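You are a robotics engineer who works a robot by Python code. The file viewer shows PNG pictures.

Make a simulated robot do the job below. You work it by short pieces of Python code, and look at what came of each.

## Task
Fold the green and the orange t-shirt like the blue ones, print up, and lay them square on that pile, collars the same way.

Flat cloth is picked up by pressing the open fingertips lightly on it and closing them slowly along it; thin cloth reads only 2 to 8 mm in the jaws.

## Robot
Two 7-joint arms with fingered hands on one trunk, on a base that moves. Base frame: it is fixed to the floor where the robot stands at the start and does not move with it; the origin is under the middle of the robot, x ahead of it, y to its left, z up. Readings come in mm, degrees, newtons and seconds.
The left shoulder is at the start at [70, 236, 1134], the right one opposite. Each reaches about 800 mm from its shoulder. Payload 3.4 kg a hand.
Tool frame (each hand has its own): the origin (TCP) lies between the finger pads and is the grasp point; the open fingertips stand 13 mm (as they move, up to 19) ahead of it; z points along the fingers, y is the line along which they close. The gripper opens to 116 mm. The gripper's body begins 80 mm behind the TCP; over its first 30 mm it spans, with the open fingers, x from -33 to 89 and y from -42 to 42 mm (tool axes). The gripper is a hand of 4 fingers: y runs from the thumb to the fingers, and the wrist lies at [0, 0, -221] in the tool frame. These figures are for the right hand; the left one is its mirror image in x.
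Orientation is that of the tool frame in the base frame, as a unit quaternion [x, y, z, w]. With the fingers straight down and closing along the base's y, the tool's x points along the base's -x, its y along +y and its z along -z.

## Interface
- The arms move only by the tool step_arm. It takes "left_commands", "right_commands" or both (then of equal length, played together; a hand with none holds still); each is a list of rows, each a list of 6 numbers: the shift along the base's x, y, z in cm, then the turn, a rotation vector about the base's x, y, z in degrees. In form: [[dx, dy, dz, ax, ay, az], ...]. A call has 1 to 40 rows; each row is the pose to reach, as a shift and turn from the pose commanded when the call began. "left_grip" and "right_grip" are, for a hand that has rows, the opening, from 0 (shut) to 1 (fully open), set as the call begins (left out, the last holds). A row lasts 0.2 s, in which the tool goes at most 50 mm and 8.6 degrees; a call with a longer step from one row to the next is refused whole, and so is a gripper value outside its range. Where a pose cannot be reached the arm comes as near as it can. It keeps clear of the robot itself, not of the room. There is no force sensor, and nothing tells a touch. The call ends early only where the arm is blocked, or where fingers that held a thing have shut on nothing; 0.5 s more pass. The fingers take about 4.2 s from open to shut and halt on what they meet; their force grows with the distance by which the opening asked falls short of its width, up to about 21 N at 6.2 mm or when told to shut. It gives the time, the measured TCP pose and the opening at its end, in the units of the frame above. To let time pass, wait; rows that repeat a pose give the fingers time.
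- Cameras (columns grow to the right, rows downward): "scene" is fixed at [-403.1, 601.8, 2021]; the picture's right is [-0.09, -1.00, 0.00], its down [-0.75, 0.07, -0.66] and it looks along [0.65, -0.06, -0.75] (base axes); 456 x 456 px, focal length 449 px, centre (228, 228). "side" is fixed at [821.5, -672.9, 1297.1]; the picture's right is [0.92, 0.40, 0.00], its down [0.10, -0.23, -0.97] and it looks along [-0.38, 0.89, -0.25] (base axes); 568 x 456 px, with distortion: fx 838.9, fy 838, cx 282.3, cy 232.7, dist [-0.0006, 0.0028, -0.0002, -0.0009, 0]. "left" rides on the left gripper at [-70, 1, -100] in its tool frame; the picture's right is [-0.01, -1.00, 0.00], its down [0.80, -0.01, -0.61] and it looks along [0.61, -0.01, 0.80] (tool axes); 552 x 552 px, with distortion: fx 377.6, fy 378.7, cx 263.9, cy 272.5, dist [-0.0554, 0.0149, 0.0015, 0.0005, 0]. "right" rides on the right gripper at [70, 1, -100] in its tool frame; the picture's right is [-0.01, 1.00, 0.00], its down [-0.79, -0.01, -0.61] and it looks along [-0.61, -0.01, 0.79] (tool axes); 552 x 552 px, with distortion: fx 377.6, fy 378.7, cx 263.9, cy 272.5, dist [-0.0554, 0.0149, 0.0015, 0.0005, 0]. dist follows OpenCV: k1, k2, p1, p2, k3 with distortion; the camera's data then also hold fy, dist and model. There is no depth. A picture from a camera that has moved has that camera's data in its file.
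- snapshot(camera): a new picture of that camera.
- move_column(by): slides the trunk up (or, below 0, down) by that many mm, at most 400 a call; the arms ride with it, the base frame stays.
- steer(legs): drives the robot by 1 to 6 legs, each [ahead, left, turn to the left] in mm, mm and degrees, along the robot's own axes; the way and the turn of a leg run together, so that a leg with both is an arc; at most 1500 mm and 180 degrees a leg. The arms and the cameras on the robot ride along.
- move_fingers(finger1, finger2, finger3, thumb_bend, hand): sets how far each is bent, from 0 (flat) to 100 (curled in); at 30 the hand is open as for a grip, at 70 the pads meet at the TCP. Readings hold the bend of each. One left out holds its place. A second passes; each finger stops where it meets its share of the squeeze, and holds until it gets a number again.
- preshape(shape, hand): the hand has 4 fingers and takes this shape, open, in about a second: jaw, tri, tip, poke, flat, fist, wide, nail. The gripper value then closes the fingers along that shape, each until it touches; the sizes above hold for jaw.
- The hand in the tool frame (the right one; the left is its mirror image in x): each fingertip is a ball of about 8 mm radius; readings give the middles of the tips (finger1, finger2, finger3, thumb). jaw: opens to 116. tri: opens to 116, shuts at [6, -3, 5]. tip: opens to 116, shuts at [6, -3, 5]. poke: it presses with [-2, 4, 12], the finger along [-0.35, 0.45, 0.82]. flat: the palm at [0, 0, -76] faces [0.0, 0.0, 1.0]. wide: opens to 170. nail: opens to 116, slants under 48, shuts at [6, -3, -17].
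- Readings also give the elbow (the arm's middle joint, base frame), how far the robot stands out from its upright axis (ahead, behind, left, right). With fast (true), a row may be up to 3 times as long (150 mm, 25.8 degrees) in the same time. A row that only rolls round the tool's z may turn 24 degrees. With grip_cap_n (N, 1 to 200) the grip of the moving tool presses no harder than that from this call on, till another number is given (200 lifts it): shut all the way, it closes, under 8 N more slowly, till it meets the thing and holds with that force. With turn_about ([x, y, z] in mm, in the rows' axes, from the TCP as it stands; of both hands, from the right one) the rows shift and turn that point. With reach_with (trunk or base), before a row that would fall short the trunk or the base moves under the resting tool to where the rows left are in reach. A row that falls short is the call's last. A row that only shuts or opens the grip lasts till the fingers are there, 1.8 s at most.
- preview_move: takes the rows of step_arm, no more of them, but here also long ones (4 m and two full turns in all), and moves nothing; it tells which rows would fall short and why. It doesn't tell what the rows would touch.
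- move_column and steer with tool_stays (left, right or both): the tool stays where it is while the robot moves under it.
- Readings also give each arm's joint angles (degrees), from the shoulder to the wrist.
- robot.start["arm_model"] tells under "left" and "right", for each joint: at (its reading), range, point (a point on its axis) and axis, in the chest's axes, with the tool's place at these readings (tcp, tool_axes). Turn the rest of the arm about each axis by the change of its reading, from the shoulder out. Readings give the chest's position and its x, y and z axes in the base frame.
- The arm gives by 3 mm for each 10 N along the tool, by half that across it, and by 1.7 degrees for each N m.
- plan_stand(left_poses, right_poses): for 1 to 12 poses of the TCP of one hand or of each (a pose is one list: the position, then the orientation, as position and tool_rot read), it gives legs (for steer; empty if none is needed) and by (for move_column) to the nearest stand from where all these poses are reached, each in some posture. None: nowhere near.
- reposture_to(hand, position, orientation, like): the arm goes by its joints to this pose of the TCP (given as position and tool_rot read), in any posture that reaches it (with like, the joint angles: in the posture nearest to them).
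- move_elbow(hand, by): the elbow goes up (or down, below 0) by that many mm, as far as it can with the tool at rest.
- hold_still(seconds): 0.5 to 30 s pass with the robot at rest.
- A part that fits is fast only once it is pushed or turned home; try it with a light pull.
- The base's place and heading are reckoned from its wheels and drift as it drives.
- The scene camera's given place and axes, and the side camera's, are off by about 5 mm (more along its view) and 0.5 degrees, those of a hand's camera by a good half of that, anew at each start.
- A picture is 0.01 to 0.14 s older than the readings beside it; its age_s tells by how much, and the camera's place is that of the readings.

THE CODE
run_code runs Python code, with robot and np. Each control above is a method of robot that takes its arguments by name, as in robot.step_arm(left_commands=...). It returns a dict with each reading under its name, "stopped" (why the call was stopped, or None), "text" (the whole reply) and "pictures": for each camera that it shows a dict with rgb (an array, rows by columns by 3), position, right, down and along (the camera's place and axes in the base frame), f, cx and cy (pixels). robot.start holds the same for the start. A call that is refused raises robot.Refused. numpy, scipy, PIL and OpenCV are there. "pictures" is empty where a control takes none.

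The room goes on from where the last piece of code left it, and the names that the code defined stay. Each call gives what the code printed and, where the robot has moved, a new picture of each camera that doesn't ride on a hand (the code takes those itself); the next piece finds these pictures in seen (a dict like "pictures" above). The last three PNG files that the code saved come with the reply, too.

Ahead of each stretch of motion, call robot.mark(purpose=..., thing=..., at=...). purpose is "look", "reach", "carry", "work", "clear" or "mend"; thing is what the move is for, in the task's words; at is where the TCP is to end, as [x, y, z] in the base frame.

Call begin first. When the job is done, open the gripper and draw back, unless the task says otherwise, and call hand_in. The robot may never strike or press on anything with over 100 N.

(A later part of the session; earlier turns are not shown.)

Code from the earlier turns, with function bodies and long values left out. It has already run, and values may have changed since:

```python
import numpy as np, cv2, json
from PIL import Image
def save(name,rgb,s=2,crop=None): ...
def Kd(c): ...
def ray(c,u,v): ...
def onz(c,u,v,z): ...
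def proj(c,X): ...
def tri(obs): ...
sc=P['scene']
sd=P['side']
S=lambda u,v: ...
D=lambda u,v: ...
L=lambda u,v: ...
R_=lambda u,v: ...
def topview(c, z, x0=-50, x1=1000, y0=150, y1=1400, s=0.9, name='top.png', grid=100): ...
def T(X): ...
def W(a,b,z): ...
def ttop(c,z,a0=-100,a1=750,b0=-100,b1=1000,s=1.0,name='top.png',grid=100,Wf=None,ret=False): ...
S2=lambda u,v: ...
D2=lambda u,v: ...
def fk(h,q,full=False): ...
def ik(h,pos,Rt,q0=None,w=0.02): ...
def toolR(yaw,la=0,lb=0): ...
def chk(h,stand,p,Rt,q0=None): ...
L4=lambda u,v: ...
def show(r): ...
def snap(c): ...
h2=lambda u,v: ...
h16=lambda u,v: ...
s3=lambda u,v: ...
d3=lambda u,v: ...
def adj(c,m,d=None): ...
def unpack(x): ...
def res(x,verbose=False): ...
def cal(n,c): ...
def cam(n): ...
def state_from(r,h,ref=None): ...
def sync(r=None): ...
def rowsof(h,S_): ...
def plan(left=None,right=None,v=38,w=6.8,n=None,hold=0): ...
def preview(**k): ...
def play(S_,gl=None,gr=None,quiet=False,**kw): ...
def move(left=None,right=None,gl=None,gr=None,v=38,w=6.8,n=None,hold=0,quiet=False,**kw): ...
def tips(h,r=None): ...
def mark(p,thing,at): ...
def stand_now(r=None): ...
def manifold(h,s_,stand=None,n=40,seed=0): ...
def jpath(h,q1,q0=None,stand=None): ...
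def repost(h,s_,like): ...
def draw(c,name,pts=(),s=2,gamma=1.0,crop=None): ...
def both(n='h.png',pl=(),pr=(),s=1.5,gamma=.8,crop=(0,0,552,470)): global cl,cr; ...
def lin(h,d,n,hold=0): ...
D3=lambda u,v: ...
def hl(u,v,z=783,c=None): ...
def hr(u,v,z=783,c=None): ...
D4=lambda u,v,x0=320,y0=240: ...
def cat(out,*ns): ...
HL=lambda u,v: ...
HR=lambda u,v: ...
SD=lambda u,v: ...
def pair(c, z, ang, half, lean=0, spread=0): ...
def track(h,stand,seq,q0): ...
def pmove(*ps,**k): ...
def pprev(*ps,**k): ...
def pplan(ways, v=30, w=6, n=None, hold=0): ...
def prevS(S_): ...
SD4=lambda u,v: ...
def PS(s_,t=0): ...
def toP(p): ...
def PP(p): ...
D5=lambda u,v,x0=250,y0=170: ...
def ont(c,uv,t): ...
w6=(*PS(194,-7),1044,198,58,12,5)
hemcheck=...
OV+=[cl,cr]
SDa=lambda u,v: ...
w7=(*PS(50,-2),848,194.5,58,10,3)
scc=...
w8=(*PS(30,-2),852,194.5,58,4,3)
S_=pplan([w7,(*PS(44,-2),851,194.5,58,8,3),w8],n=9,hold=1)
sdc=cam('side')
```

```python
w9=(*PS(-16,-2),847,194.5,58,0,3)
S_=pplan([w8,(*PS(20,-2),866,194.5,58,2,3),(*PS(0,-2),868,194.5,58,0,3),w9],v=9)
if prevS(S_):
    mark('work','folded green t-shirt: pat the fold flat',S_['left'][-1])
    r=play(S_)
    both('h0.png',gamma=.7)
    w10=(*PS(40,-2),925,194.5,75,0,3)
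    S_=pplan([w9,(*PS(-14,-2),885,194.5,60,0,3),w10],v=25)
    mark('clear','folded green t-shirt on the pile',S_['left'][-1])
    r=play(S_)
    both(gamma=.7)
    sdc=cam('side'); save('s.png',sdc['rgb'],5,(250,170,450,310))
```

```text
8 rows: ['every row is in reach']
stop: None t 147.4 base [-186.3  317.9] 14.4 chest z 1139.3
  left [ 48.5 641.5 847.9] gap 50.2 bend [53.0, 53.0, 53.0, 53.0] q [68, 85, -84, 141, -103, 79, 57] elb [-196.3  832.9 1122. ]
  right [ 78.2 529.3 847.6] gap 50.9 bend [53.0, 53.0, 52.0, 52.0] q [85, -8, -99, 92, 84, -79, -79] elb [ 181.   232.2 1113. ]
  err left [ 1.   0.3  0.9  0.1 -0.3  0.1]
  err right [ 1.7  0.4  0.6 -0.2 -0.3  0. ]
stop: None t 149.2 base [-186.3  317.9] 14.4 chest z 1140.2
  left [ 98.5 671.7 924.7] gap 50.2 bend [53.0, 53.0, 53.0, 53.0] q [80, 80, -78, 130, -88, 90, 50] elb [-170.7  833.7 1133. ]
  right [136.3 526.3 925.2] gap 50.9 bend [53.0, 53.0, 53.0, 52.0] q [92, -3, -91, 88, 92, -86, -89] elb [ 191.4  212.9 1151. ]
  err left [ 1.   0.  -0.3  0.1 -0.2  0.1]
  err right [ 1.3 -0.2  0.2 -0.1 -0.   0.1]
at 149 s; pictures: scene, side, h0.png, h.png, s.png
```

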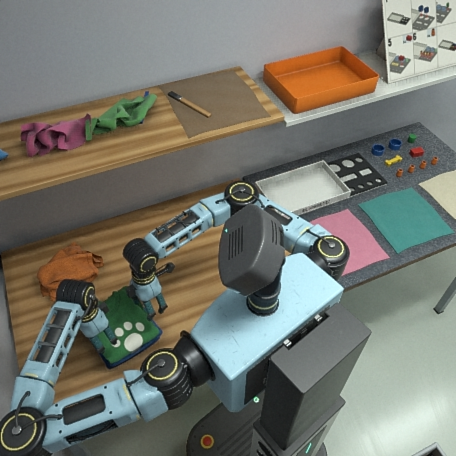

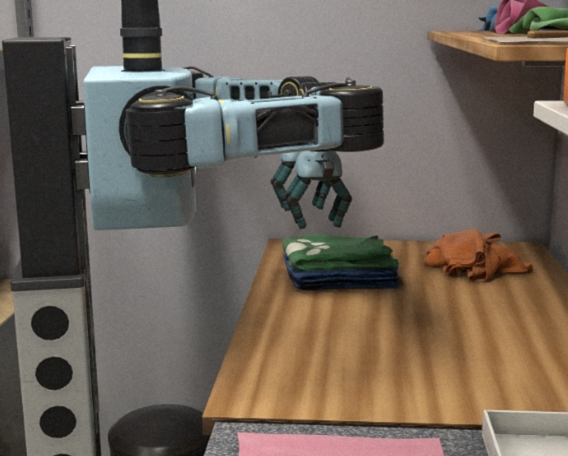

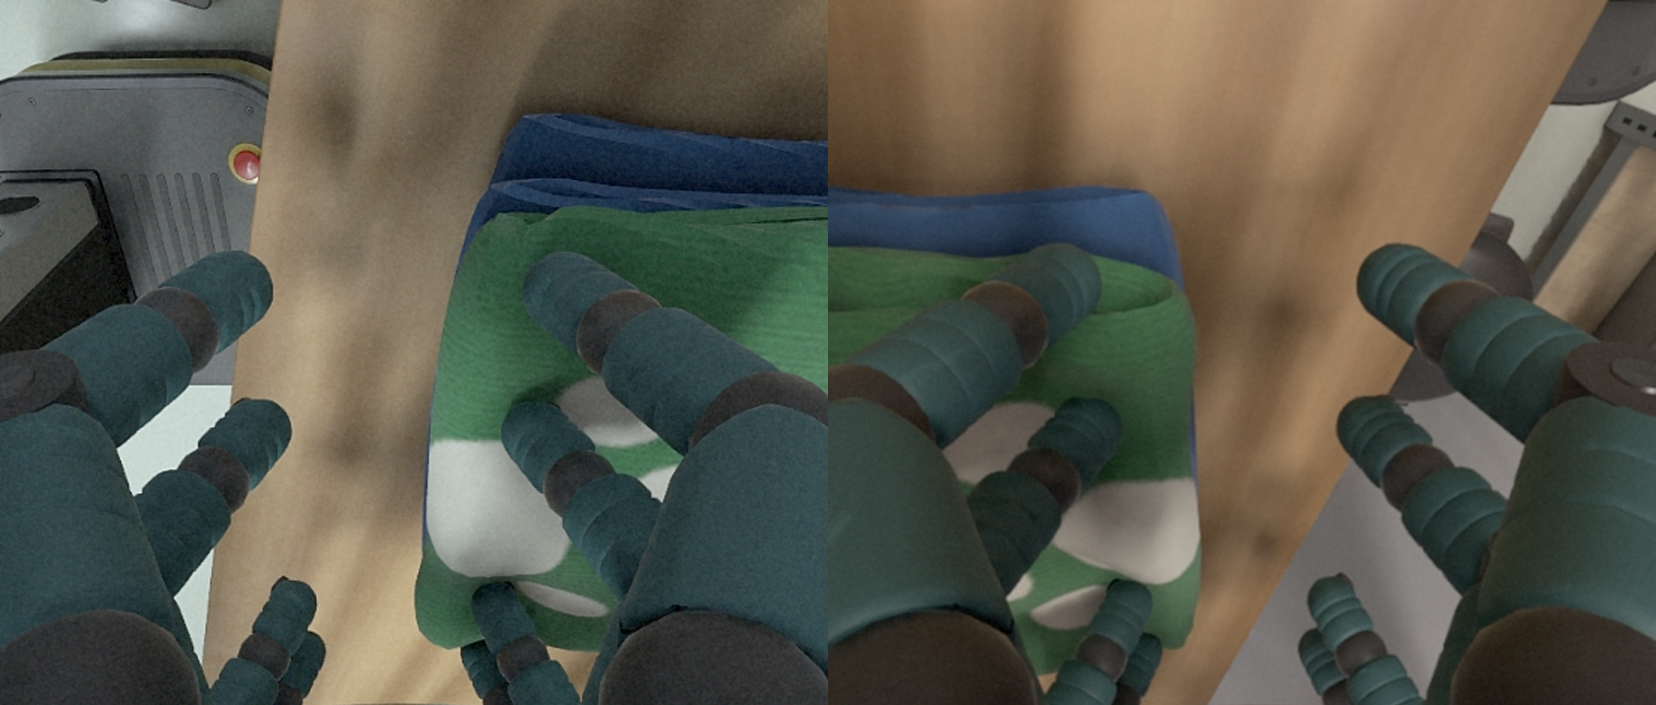

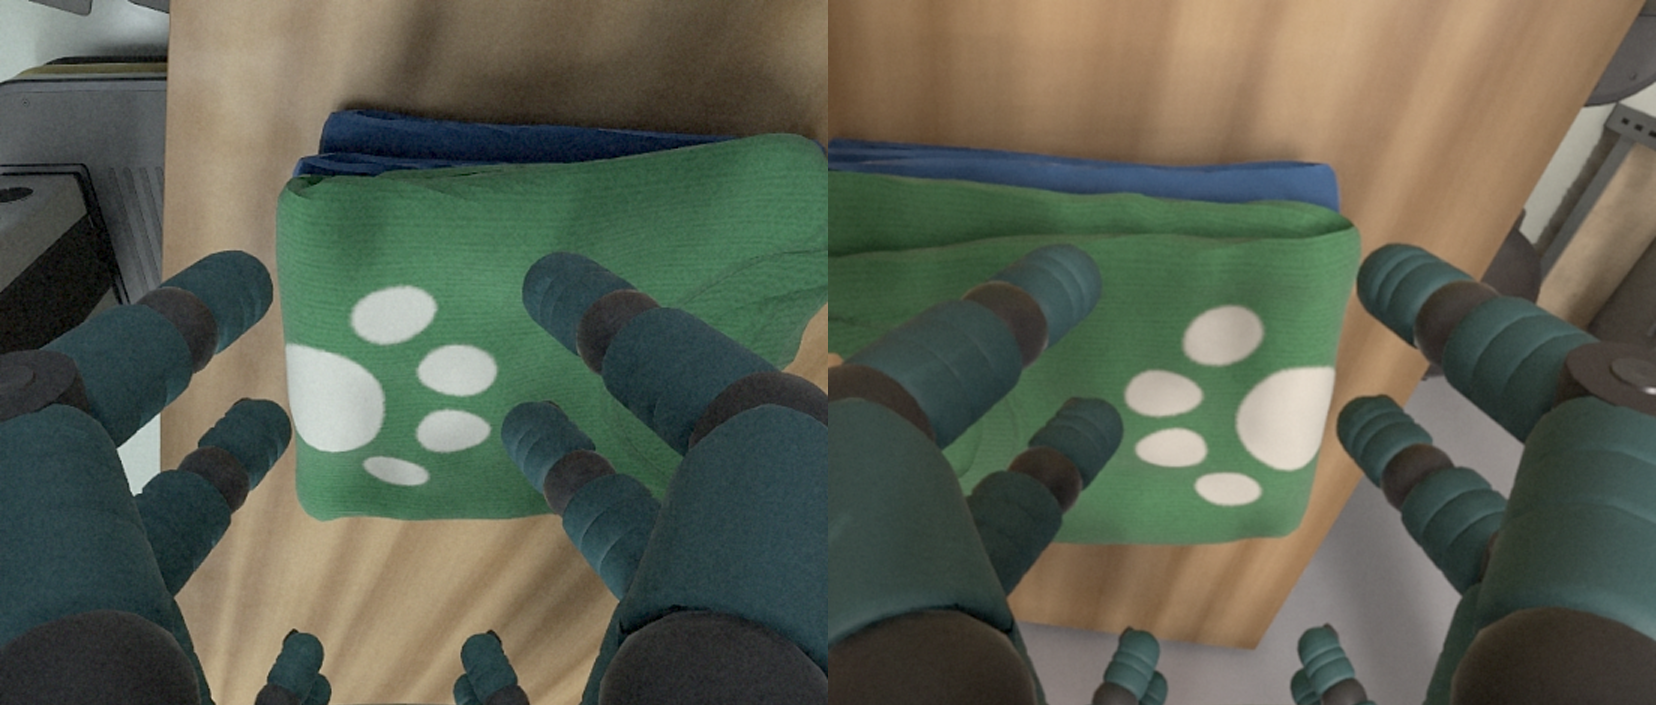

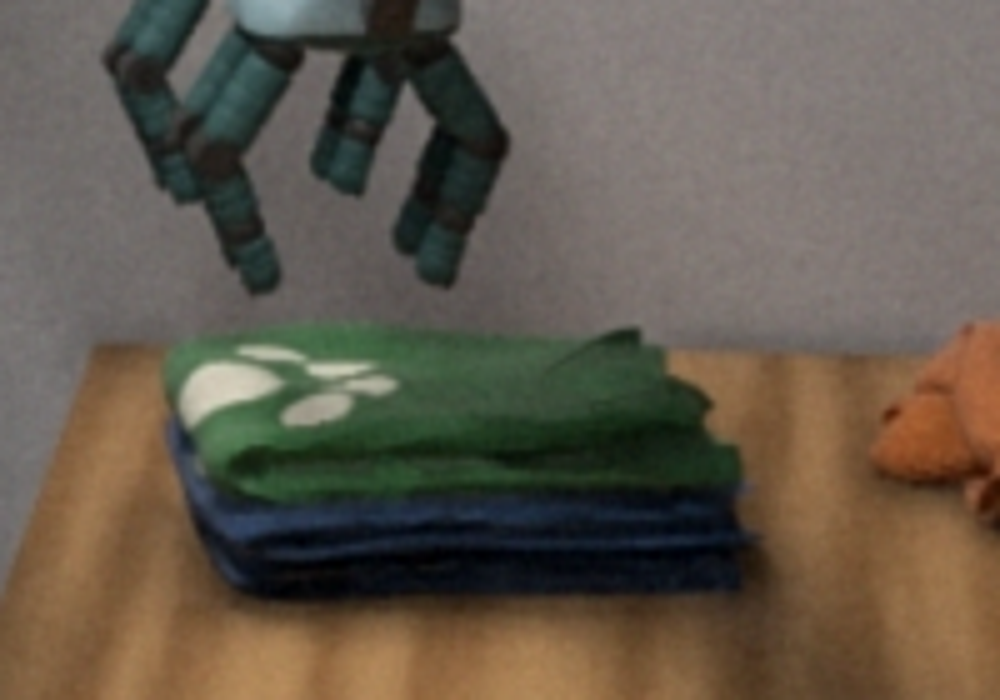

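```python
def enh(c,crop,s,gamma=.8,sharp=1.2):
    im=np.asarray(c['rgb']).astype(np.float32)[crop[1]:crop[3],crop[0]:crop[2]]
    im=cv2.GaussianBlur(im,(0,0),0.6)
    im=cv2.resize(im,None,fx=s,fy=s,interpolation=cv2.INTER_CUBIC)
    im=im+sharp*(im-cv2.GaussianBlur(im,(0,0),s*4))
    im=np.clip(im/np.percentile(im[...,0],99.5),0,1)**gamma*255
    return im.astype(np.uint8)
Image.fromarray(np.hstack([enh(OV[2],(310,0,530,220),4),enh(OV[3],(0,0,220,220),4)])).save('o1.png')
Image.fromarray(np.hstack([enh(sd,(415,215,545,295),7),enh(sc,(25,230,115,310),7)])).save('o2.png')
ttop(OV[2],815,330,600,580,850,3,'t1.png',50);ttop(OV[3],815,330,600,580,850,3,'t2.png',50);cat('t.png','t1.png','t2.png')
```

```text
at 149 s; pictures: o1.png, o2.png, t.png
```

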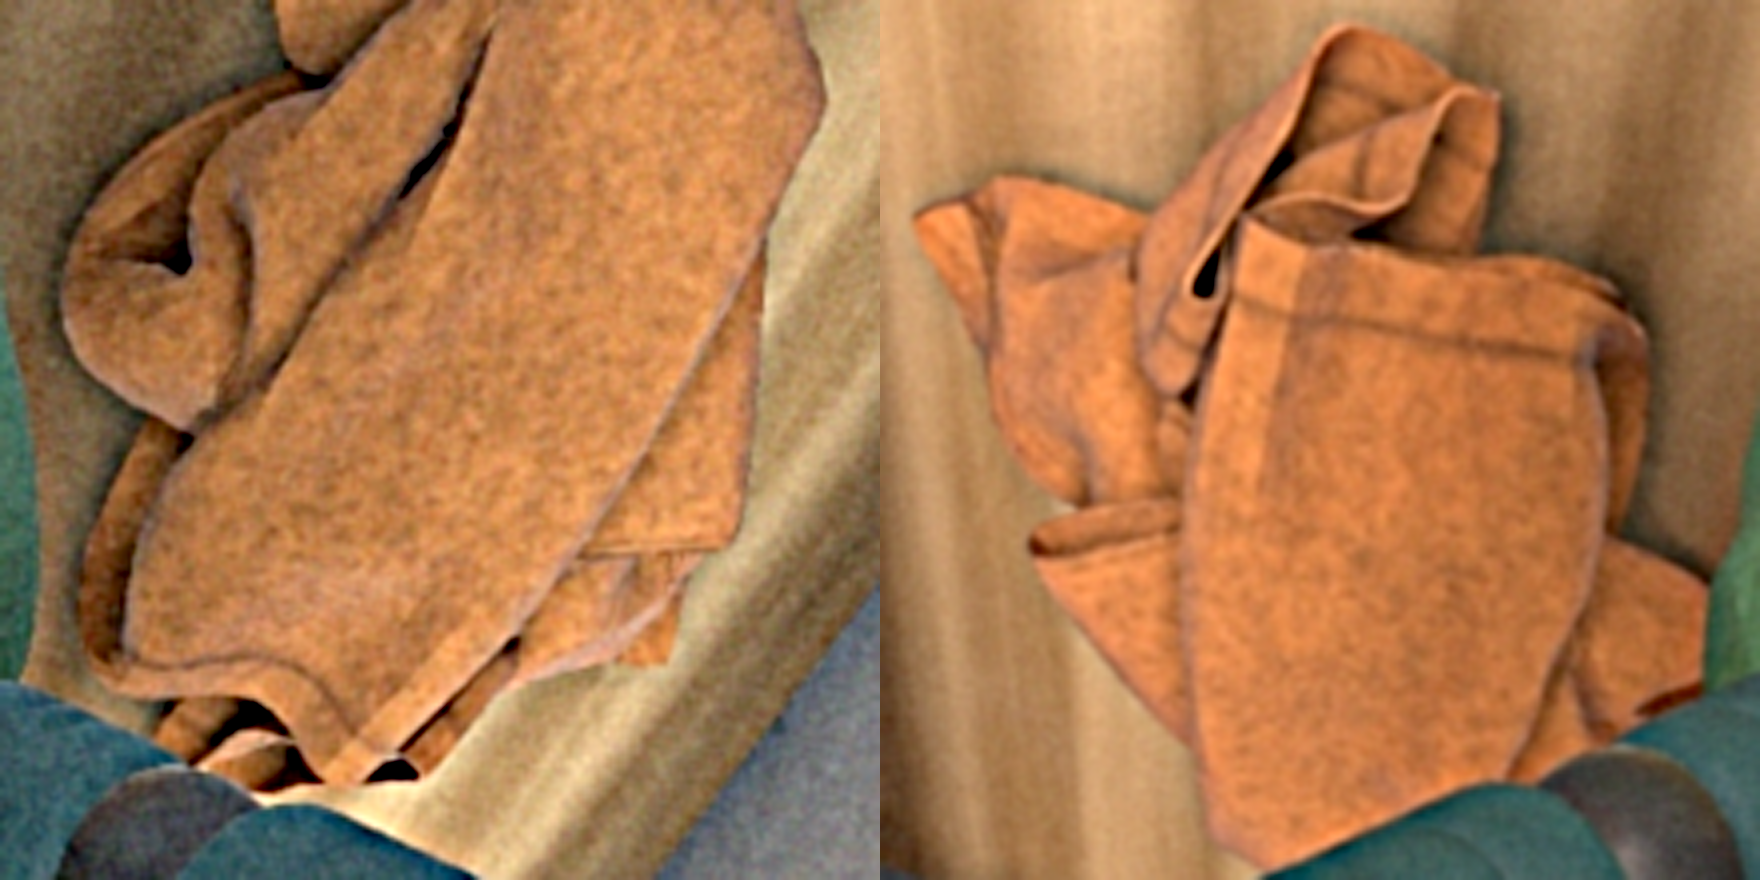

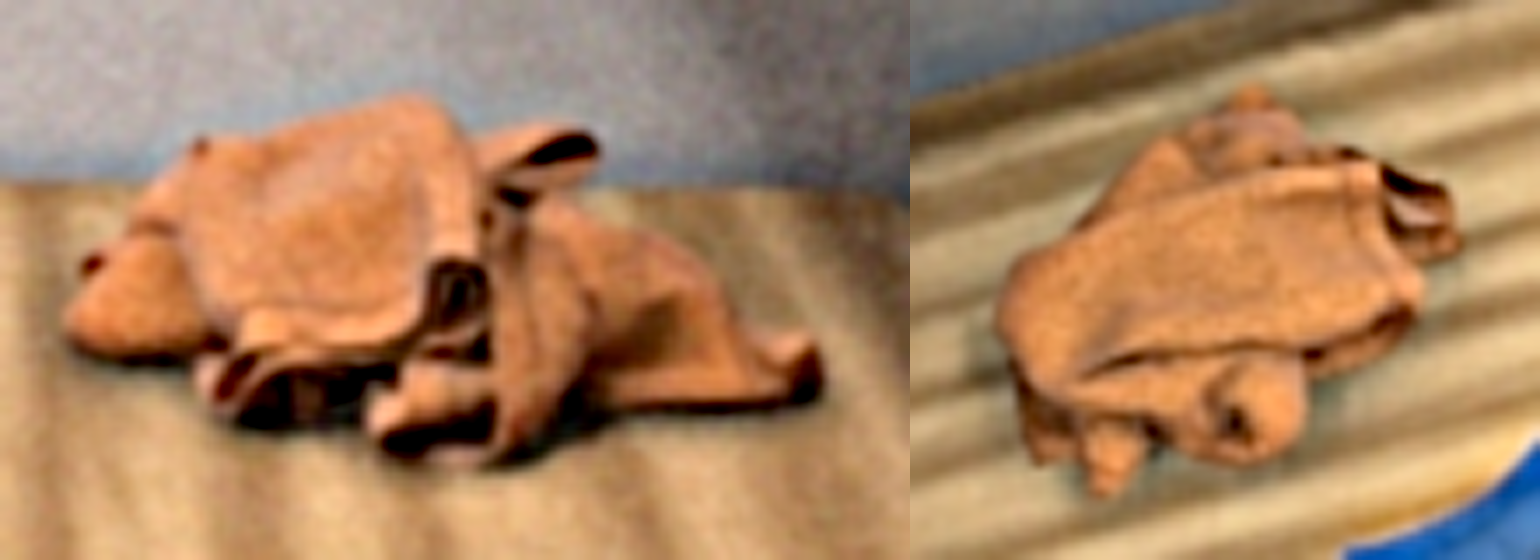

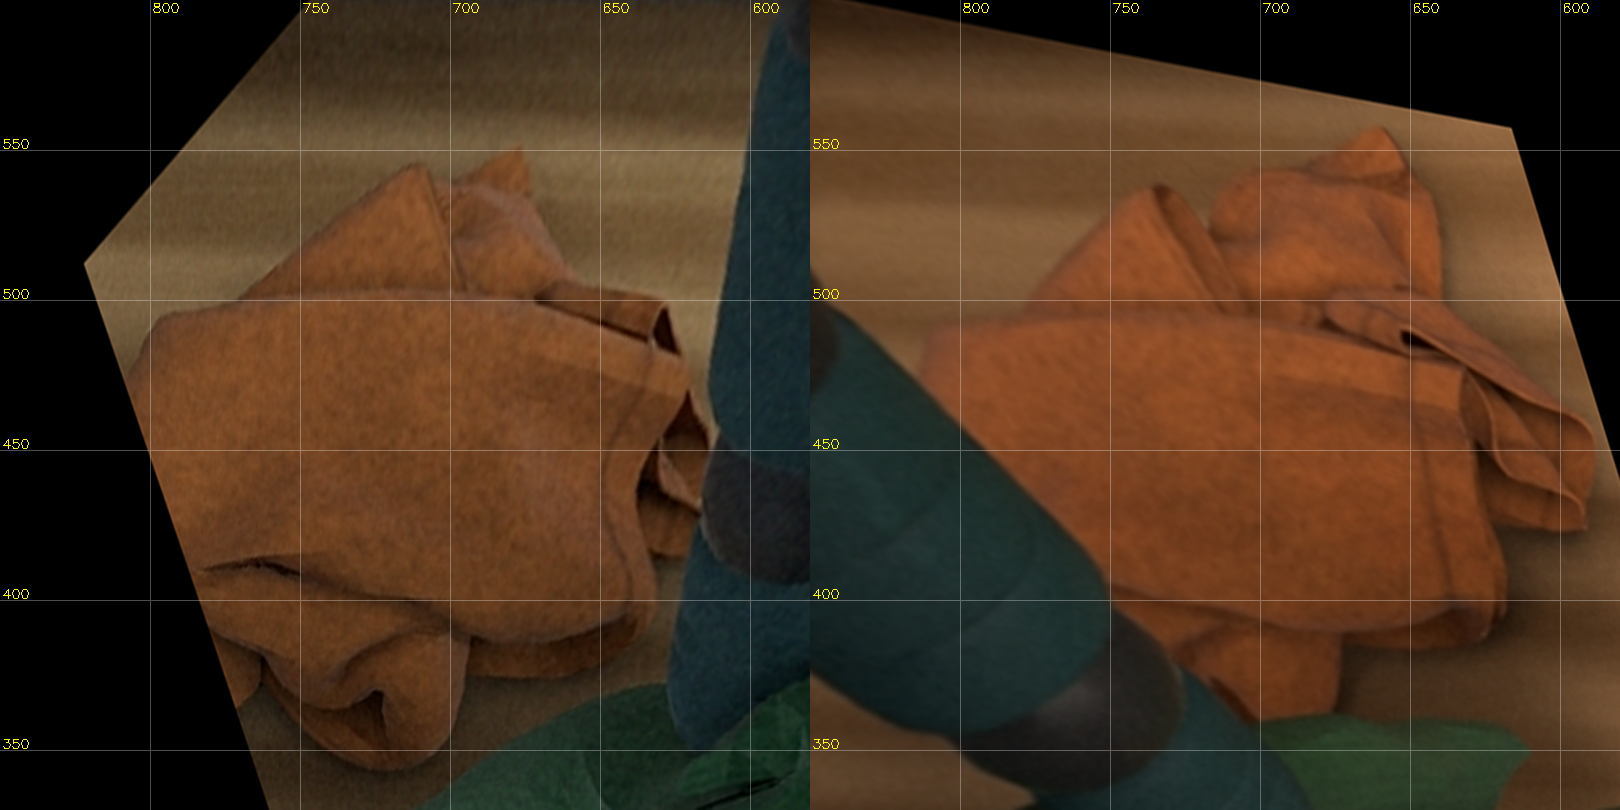

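```python
mark('reach','orange t-shirt',(233,584,925))
d=np.array([-128+186.3,312-317.9]); hm=np.radians(7.2)
r=robot.steer(legs=[[float(d@[np.cos(hm),np.sin(hm)]),float(d@[-np.sin(hm),np.cos(hm)]),-14.4]]); show(r); sync(r)
both(gamma=.7)
k=dict(left=[(330,660,945,180,-4,3),(440,700,935,180,-8,5)],right=[(330,470,945,180,-4,-4),(430,520,925,180,-14,-14)])
preview(**k)
```

```text
stop: None t 150.9 base [-124.3  303.1] 0.9 chest z 1140.1
  left [233.2 588.4 924.1] gap 50.2 bend [53.0, 53.0, 53.0, 53.0] q [80, 80, -78, 130, -88, 90, 50] elb [  10.1  809.5 1133. ]
  right [236.1 438.3 924.3] gap 50.9 bend [53.0, 53.0, 53.0, 52.0] q [92, -3, -91, 88, 92, -86, -89] elb [ 215.3  121.4 1151. ]
8 rows: right hand would fall short: row 7, 8 (row 7: joint 2 at its end (1 is at the shoulder); short by 21.0 mm and 3.0 degrees; no clear posture reaches the last pose from here; it does with the base 100.0 mm ahead and 0.0 to the left; it does with the tool turned by [13.0, -7.0, 0.0] degrees about the base axes; with reach_with the robot looks for a place from which the rows are in reach)
left fingertips at the last pose, as now bent (base frame): [[471.0, 1031.0, 924.0], [483.0, 995.0, 927.0], [544.0, 1017.0, 936.0], [532.0, 1053.0, 933.0]]
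right fingertips at the last pose, as now bent (base frame): [[531.0, 825.0, 909.0], [518.0, 859.0, 918.0], [579.0, 878.0, 934.0], [593.0, 844.0, 924.0]]
at 151 s; pictures: scene, side, h.png
```

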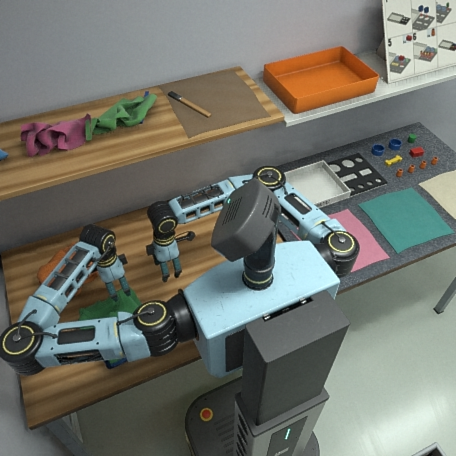

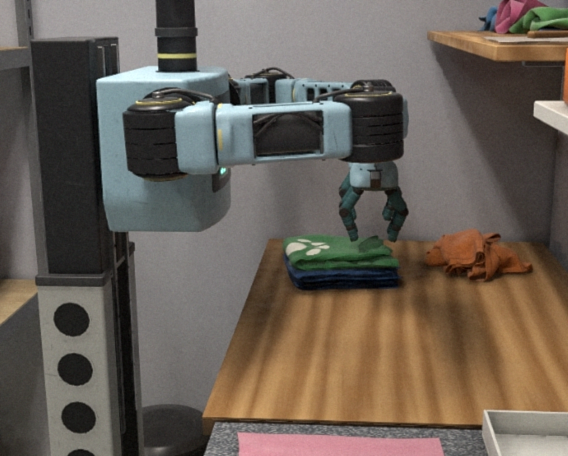

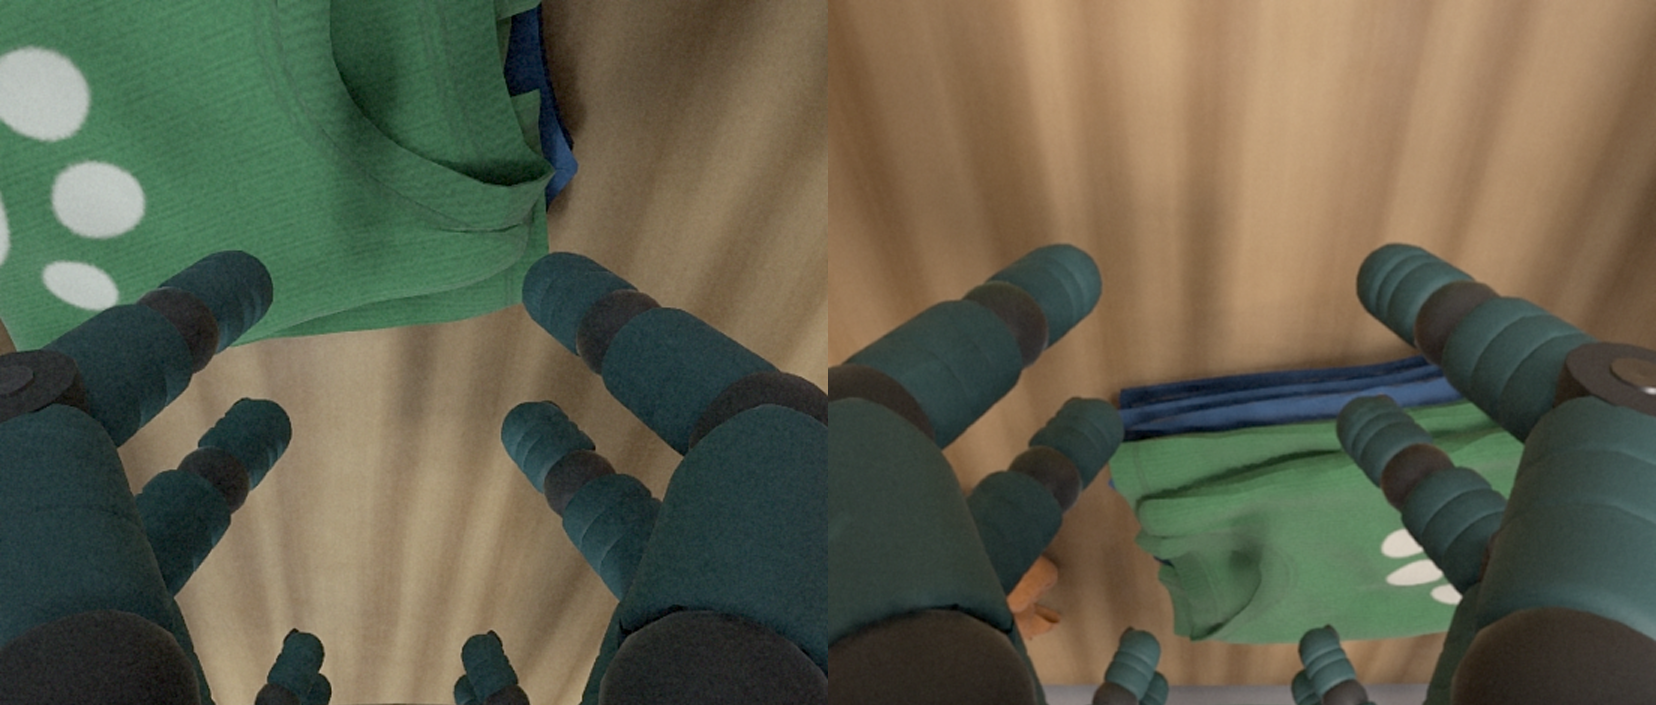

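```python
k=dict(left=[(340,630,935,180,-3,2),(455,660,915,180,-6,2)],right=[(320,460,925,180,-4,-5),(420,490,900,180,-14,-14)])
preview(**k)
mark('reach','orange t-shirt: hem corner',(455,660,915))
r=move(**k,gr=70)
cl=cam('left');cr=cam('right');OV+=[cl,cr]
Image.fromarray(enh(cl,(0,0,552,420),2.4,sharp=.8)).save('l.png');Image.fromarray(enh(cr,(50,120,450,460),3,sharp=.8)).save('r.png')
```

```text
7 rows: every row is in reach
left fingertips at the last pose, as now bent (base frame): [[497.0, 999.0, 906.0], [509.0, 963.0, 907.0], [571.0, 984.0, 914.0], [559.0, 1020.0, 913.0]]
right fingertips at the last pose, as now bent (base frame): [[531.0, 793.0, 884.0], [518.0, 828.0, 893.0], [580.0, 847.0, 909.0], [594.0, 813.0, 899.0]]
stop: None t 152.8 base [-124.2  303. ] 0.9 chest z 1139.3
  left [454.1 659.8 915.4] gap 50.2 bend [53.0, 53.0, 53.0, 53.0] q [83, 50, -79, 70, -96, 87, 19] elb [ 131.5  737.8 1121. ]
  right [419.7 490.7 899.9] gap 69.4 bend [46.0, 46.0, 46.0, 46.0] q [88, -17, -94, 45, 84, -68, -116] elb [ 197.5  181.2 1128. ]
  err left [-0.9 -0.2  0.4 -0.2 -0.  -0.1]
  err right [-0.3  0.7 -0.1  0.2  0.1  0.2]
at 153 s; pictures: scene, side, l.png, r.png
```

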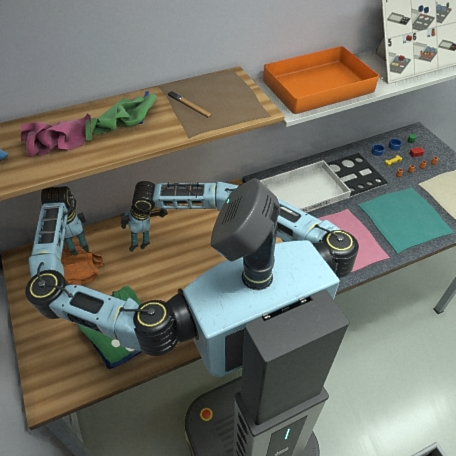

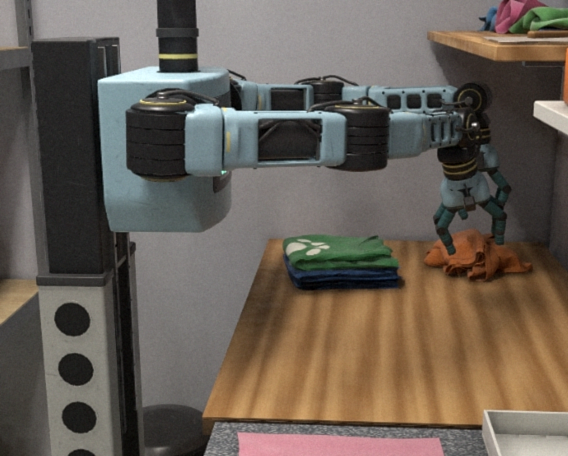

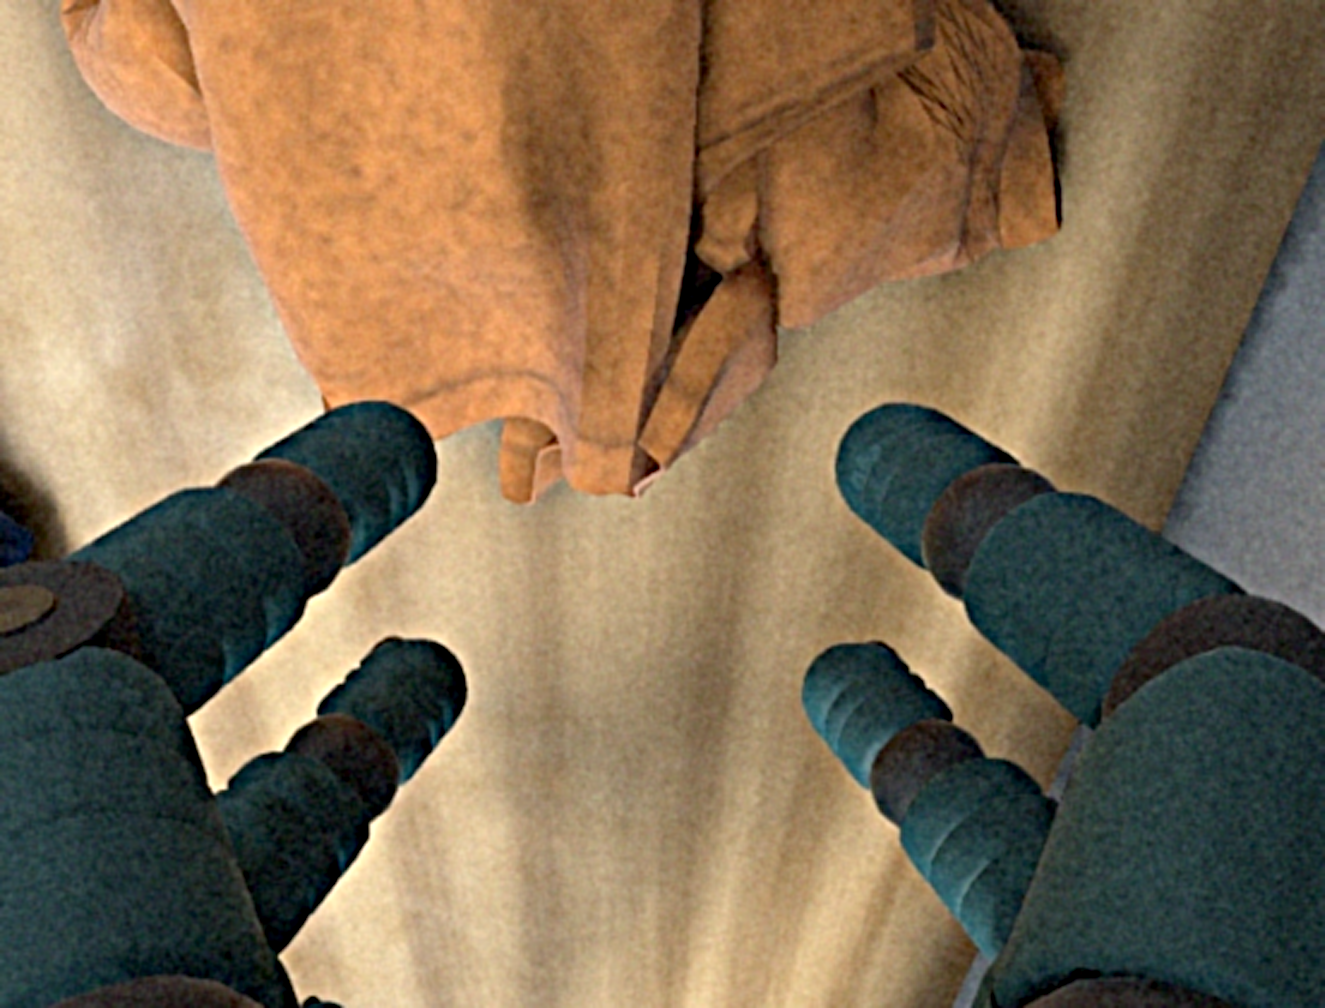

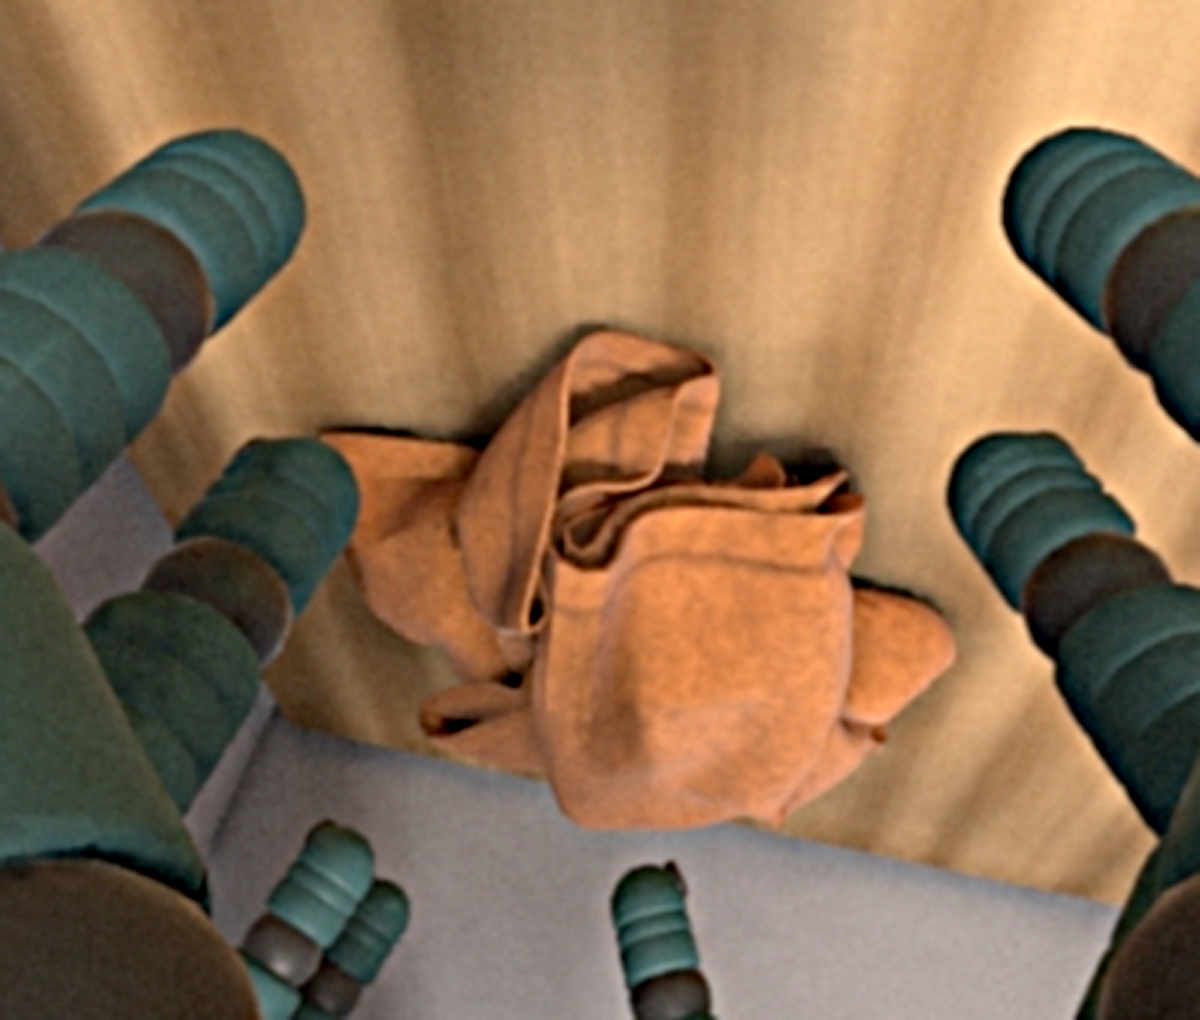

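```python
def stack(n,k=6):
    cs=[cam(n) for i in range(k)]; c=dict(cs[0]); c['rgb']=np.mean([np.asarray(x['rgb'],float) for x in cs],0); return c
def enh2(c,crop,s,gamma=.9,sharp=1.5,sig=1.3):
    im=np.asarray(c['rgb']).astype(np.float32)[crop[1]:crop[3],crop[0]:crop[2]]
    im=cv2.resize(im,None,fx=s,fy=s,interpolation=cv2.INTER_LANCZOS4)
    im=im+sharp*(im-cv2.GaussianBlur(im,(0,0),s*sig))
    im=np.clip(im/np.percentile(im[...,0],99.7),0,1)**gamma*255
    return im.astype(np.uint8)
crs=stack('right');cls=stack('left')
Image.fromarray(enh2(crs,(190,220,360,360),8)).save('r.png')
Image.fromarray(np.hstack([enh2(OV[3],(50,0,200,130),6),enh2(sd,(435,225,510,290),12)])).save('o.png')
```

```text
at 153 s; pictures: r.png, o.png
```

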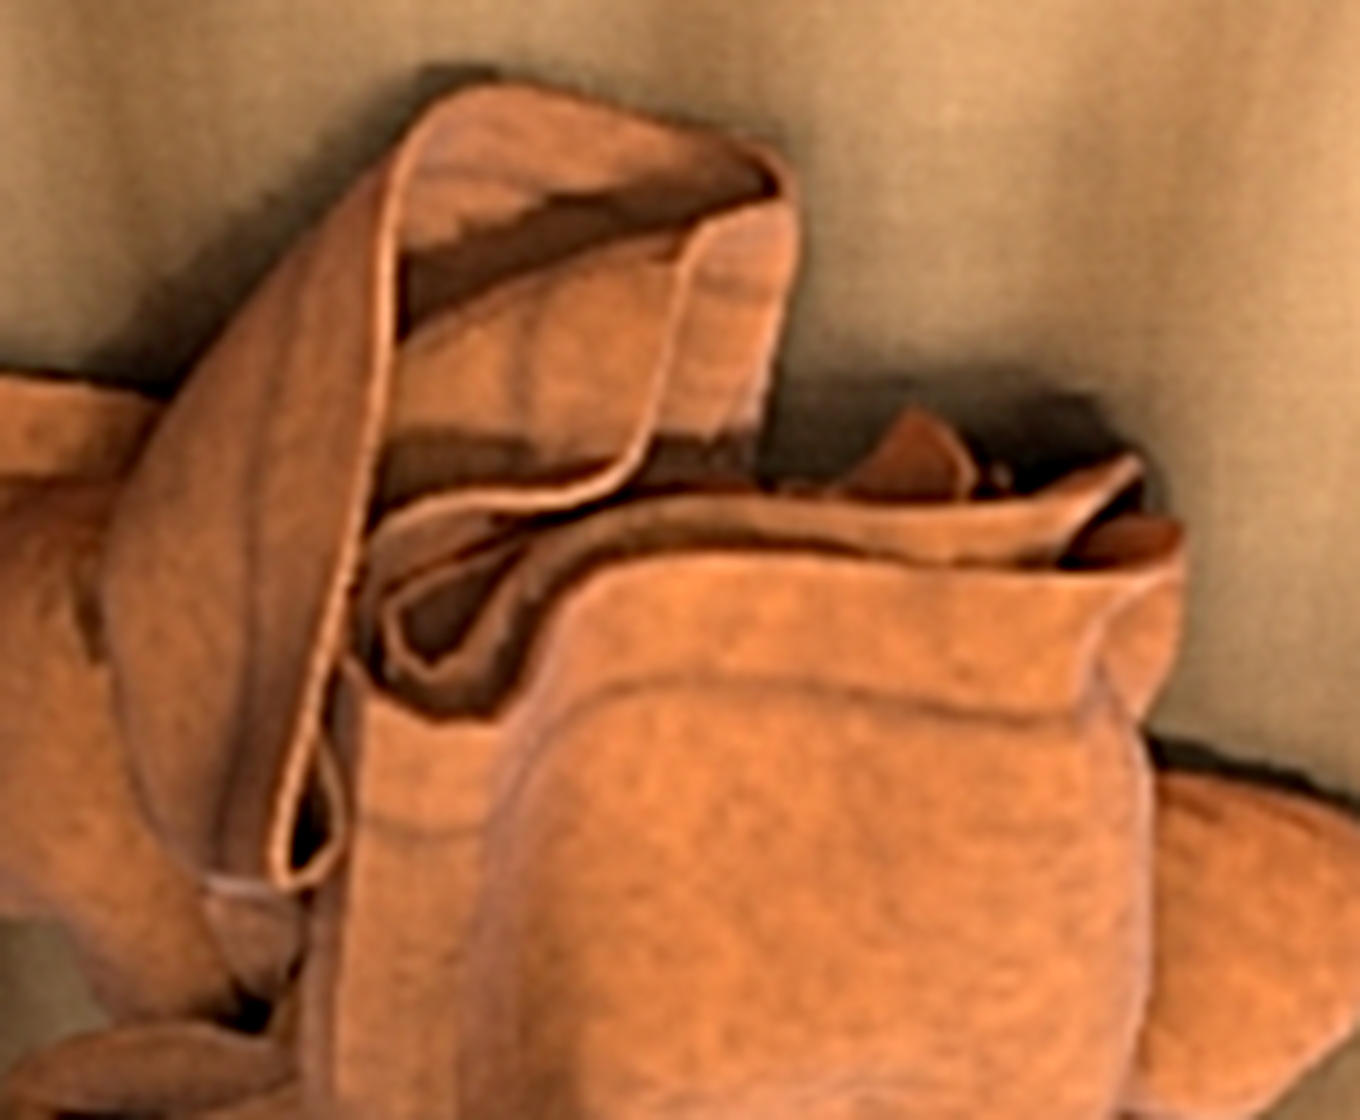

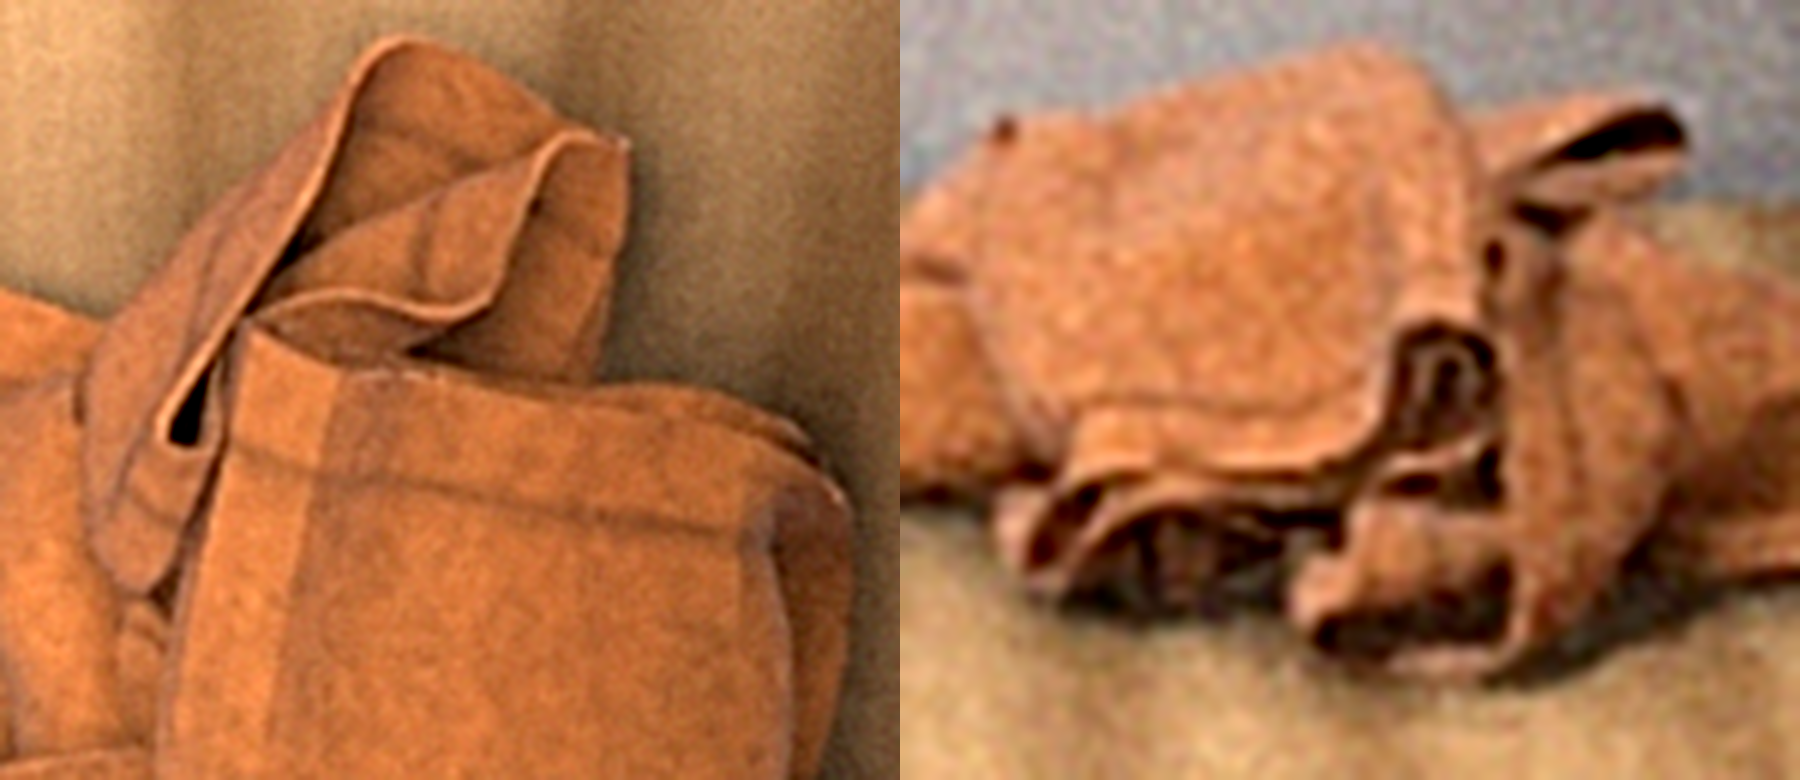

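```python
Image.fromarray(enh2(cls,(10,0,460,230),3.6,sharp=1.2,sig=2.5)).save('l.png')
Image.fromarray(enh2(crs,(140,300,390,410),6,sharp=1.2,sig=2)).save('r.png')
Image.fromarray(enh2(OV[2],(310,0,530,210),5.5,sharp=.8,sig=3)).save('o.png')
```

```text
at 153 s; pictures: l.png, r.png, o.png
```

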